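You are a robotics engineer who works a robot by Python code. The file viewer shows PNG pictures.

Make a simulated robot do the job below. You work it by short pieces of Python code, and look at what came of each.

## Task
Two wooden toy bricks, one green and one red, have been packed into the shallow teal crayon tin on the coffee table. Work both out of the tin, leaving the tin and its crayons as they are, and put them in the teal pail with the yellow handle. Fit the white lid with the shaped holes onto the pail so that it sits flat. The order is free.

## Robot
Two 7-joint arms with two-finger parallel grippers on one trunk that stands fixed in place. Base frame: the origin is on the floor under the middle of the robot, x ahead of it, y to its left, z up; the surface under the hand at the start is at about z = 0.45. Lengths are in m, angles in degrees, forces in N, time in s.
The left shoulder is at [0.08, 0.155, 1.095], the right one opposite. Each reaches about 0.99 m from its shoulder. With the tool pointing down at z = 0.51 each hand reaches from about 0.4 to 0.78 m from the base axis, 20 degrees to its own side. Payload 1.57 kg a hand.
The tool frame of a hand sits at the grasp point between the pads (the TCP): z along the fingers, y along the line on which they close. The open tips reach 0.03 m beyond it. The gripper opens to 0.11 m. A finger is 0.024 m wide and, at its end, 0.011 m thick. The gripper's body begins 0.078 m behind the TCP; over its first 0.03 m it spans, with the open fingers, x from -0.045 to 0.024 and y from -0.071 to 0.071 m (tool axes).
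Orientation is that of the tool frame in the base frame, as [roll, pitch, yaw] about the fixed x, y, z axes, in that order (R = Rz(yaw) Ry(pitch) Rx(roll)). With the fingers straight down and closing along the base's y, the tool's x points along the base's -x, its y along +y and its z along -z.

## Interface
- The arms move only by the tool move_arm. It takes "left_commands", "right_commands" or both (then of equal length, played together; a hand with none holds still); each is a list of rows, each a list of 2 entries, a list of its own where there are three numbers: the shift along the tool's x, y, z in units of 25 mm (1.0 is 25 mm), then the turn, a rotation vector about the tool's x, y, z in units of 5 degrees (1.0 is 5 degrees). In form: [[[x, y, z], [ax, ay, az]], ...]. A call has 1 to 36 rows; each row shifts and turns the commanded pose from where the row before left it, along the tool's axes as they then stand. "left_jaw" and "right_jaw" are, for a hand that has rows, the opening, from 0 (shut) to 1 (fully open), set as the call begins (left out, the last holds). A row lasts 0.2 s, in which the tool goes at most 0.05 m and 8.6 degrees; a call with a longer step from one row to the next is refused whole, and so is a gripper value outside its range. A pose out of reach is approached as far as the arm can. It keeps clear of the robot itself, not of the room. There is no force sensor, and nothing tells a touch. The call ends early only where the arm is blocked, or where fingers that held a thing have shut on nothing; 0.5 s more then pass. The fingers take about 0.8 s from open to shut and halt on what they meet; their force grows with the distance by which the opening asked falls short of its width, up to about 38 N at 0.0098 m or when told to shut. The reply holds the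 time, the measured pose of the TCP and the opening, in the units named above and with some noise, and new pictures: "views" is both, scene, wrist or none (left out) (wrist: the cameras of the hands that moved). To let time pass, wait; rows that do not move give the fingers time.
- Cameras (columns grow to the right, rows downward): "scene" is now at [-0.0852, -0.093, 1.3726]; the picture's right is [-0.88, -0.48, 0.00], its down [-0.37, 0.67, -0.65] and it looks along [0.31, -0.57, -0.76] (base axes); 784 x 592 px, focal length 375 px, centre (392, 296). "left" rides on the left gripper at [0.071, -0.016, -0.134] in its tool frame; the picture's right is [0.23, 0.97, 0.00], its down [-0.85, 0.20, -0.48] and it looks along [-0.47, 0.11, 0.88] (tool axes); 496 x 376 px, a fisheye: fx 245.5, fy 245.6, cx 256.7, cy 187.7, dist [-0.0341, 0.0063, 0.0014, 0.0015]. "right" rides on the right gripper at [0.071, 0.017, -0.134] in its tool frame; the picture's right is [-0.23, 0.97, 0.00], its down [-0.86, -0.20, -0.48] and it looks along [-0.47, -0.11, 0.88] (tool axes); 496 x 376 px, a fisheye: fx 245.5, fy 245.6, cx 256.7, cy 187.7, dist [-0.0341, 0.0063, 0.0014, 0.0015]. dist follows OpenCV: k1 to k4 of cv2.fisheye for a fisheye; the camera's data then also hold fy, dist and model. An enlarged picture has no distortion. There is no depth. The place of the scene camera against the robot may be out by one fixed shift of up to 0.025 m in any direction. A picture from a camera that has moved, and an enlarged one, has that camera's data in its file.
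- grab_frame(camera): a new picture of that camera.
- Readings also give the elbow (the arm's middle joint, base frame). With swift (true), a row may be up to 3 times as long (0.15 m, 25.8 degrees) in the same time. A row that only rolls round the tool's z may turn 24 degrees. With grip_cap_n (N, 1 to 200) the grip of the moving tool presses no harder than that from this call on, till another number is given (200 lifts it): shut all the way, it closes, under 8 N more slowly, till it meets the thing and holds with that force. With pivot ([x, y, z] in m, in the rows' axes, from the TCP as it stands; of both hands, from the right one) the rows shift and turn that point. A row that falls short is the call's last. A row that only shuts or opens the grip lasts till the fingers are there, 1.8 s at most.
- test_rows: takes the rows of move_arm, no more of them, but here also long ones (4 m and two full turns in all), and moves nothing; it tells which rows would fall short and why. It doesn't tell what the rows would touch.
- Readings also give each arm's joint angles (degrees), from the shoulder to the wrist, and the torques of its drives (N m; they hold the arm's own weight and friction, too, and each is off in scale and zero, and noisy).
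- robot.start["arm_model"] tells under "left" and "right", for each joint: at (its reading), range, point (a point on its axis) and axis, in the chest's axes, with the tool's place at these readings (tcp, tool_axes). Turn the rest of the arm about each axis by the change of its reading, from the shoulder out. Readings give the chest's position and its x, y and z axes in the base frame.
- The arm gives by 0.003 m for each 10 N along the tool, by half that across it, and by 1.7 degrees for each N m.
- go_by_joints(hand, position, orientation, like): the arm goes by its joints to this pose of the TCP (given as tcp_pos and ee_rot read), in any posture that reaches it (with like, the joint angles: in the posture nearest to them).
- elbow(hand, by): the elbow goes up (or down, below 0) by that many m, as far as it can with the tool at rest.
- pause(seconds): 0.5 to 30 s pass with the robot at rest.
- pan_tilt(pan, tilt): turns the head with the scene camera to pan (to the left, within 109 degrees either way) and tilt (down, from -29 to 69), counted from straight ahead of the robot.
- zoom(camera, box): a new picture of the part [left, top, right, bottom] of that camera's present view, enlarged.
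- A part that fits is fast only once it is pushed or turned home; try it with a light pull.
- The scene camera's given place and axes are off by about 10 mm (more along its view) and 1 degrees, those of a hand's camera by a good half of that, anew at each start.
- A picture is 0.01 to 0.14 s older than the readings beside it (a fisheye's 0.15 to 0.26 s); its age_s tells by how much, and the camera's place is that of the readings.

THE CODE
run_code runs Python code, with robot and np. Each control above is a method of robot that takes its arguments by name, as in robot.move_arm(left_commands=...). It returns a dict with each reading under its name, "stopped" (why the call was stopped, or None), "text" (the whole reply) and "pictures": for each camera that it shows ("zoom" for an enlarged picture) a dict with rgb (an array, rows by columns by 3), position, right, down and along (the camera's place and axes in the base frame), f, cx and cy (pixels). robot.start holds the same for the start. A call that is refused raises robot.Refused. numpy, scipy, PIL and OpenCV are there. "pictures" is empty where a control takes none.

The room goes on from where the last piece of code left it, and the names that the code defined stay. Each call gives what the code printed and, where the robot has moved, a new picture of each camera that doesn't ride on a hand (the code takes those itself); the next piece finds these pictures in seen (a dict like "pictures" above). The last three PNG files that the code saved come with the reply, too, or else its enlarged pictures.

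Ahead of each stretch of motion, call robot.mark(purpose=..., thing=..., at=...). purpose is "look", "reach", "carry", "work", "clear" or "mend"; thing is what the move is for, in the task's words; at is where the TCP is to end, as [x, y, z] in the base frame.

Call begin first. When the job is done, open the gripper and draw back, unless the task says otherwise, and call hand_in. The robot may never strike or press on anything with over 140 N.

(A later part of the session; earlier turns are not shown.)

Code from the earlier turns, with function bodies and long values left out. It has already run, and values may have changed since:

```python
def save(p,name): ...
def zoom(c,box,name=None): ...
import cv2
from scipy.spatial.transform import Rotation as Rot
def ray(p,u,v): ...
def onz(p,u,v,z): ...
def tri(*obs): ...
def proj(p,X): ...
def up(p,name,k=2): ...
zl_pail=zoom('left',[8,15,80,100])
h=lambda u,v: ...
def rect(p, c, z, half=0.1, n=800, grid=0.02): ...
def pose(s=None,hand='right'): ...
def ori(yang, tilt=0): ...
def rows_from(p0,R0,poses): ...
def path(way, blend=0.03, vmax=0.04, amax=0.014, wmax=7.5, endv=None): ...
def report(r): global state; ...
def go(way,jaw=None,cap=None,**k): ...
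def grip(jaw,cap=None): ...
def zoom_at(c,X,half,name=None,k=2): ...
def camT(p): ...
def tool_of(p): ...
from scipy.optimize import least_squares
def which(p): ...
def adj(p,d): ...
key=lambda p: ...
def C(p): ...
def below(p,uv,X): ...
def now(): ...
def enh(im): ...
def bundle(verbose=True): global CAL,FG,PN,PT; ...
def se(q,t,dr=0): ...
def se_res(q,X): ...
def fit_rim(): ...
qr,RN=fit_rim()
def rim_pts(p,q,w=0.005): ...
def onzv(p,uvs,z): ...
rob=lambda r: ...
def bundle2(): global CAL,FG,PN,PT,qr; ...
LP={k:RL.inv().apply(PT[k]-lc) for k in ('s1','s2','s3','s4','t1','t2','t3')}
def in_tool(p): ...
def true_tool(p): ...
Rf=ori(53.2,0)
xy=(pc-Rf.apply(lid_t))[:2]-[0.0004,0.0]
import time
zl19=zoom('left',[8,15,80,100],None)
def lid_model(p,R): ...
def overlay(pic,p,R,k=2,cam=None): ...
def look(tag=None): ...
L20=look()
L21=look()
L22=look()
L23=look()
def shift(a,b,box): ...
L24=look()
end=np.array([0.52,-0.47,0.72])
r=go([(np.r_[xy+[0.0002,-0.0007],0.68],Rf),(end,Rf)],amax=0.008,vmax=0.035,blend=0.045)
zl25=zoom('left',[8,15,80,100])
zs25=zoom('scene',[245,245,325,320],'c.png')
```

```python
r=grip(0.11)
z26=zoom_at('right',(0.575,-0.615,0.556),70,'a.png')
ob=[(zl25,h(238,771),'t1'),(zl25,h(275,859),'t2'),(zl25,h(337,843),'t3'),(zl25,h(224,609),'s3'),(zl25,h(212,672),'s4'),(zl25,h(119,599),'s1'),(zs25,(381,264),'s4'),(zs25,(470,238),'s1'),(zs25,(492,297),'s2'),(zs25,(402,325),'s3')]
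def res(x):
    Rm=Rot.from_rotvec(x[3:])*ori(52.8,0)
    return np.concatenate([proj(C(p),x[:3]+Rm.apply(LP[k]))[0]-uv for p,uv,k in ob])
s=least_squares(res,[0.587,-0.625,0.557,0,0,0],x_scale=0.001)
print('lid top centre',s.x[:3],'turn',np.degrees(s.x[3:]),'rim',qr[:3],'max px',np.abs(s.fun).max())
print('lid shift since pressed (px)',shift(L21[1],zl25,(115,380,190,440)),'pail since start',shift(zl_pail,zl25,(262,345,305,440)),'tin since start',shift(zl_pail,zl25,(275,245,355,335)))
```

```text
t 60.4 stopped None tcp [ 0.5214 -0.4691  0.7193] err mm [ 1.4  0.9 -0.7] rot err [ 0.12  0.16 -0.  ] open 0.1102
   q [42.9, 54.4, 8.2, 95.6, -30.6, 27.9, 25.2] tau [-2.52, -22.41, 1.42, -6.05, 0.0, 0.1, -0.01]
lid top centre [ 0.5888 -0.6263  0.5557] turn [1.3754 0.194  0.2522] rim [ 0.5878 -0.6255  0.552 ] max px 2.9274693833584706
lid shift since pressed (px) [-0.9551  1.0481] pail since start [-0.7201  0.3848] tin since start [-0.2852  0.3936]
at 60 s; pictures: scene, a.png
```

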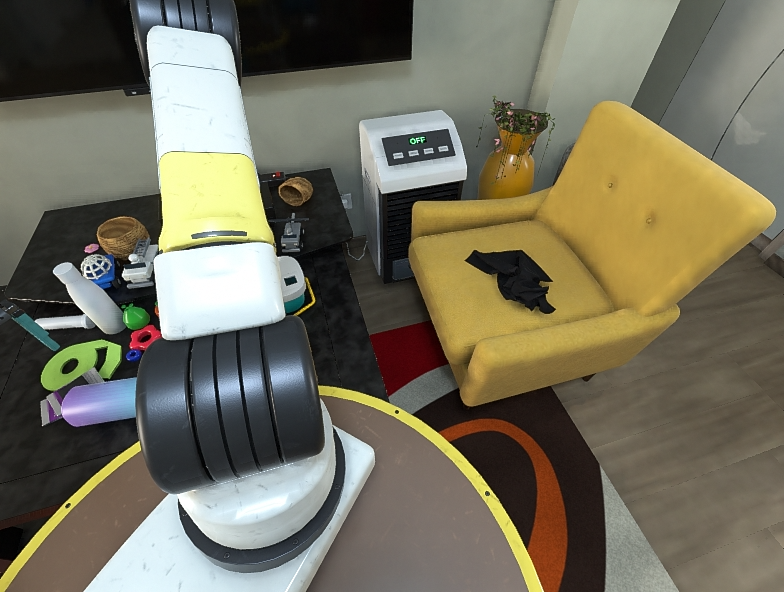

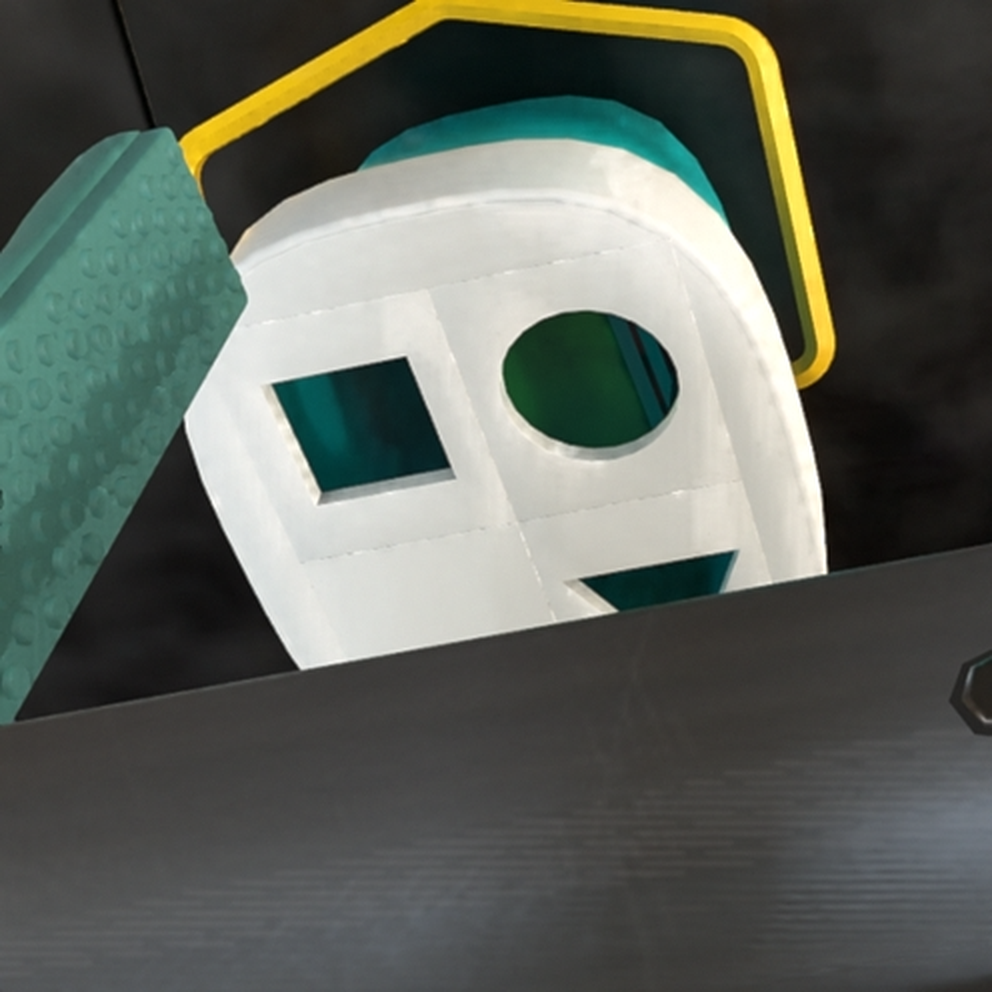

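Request:
hand_in()

```text
Handed in.
```

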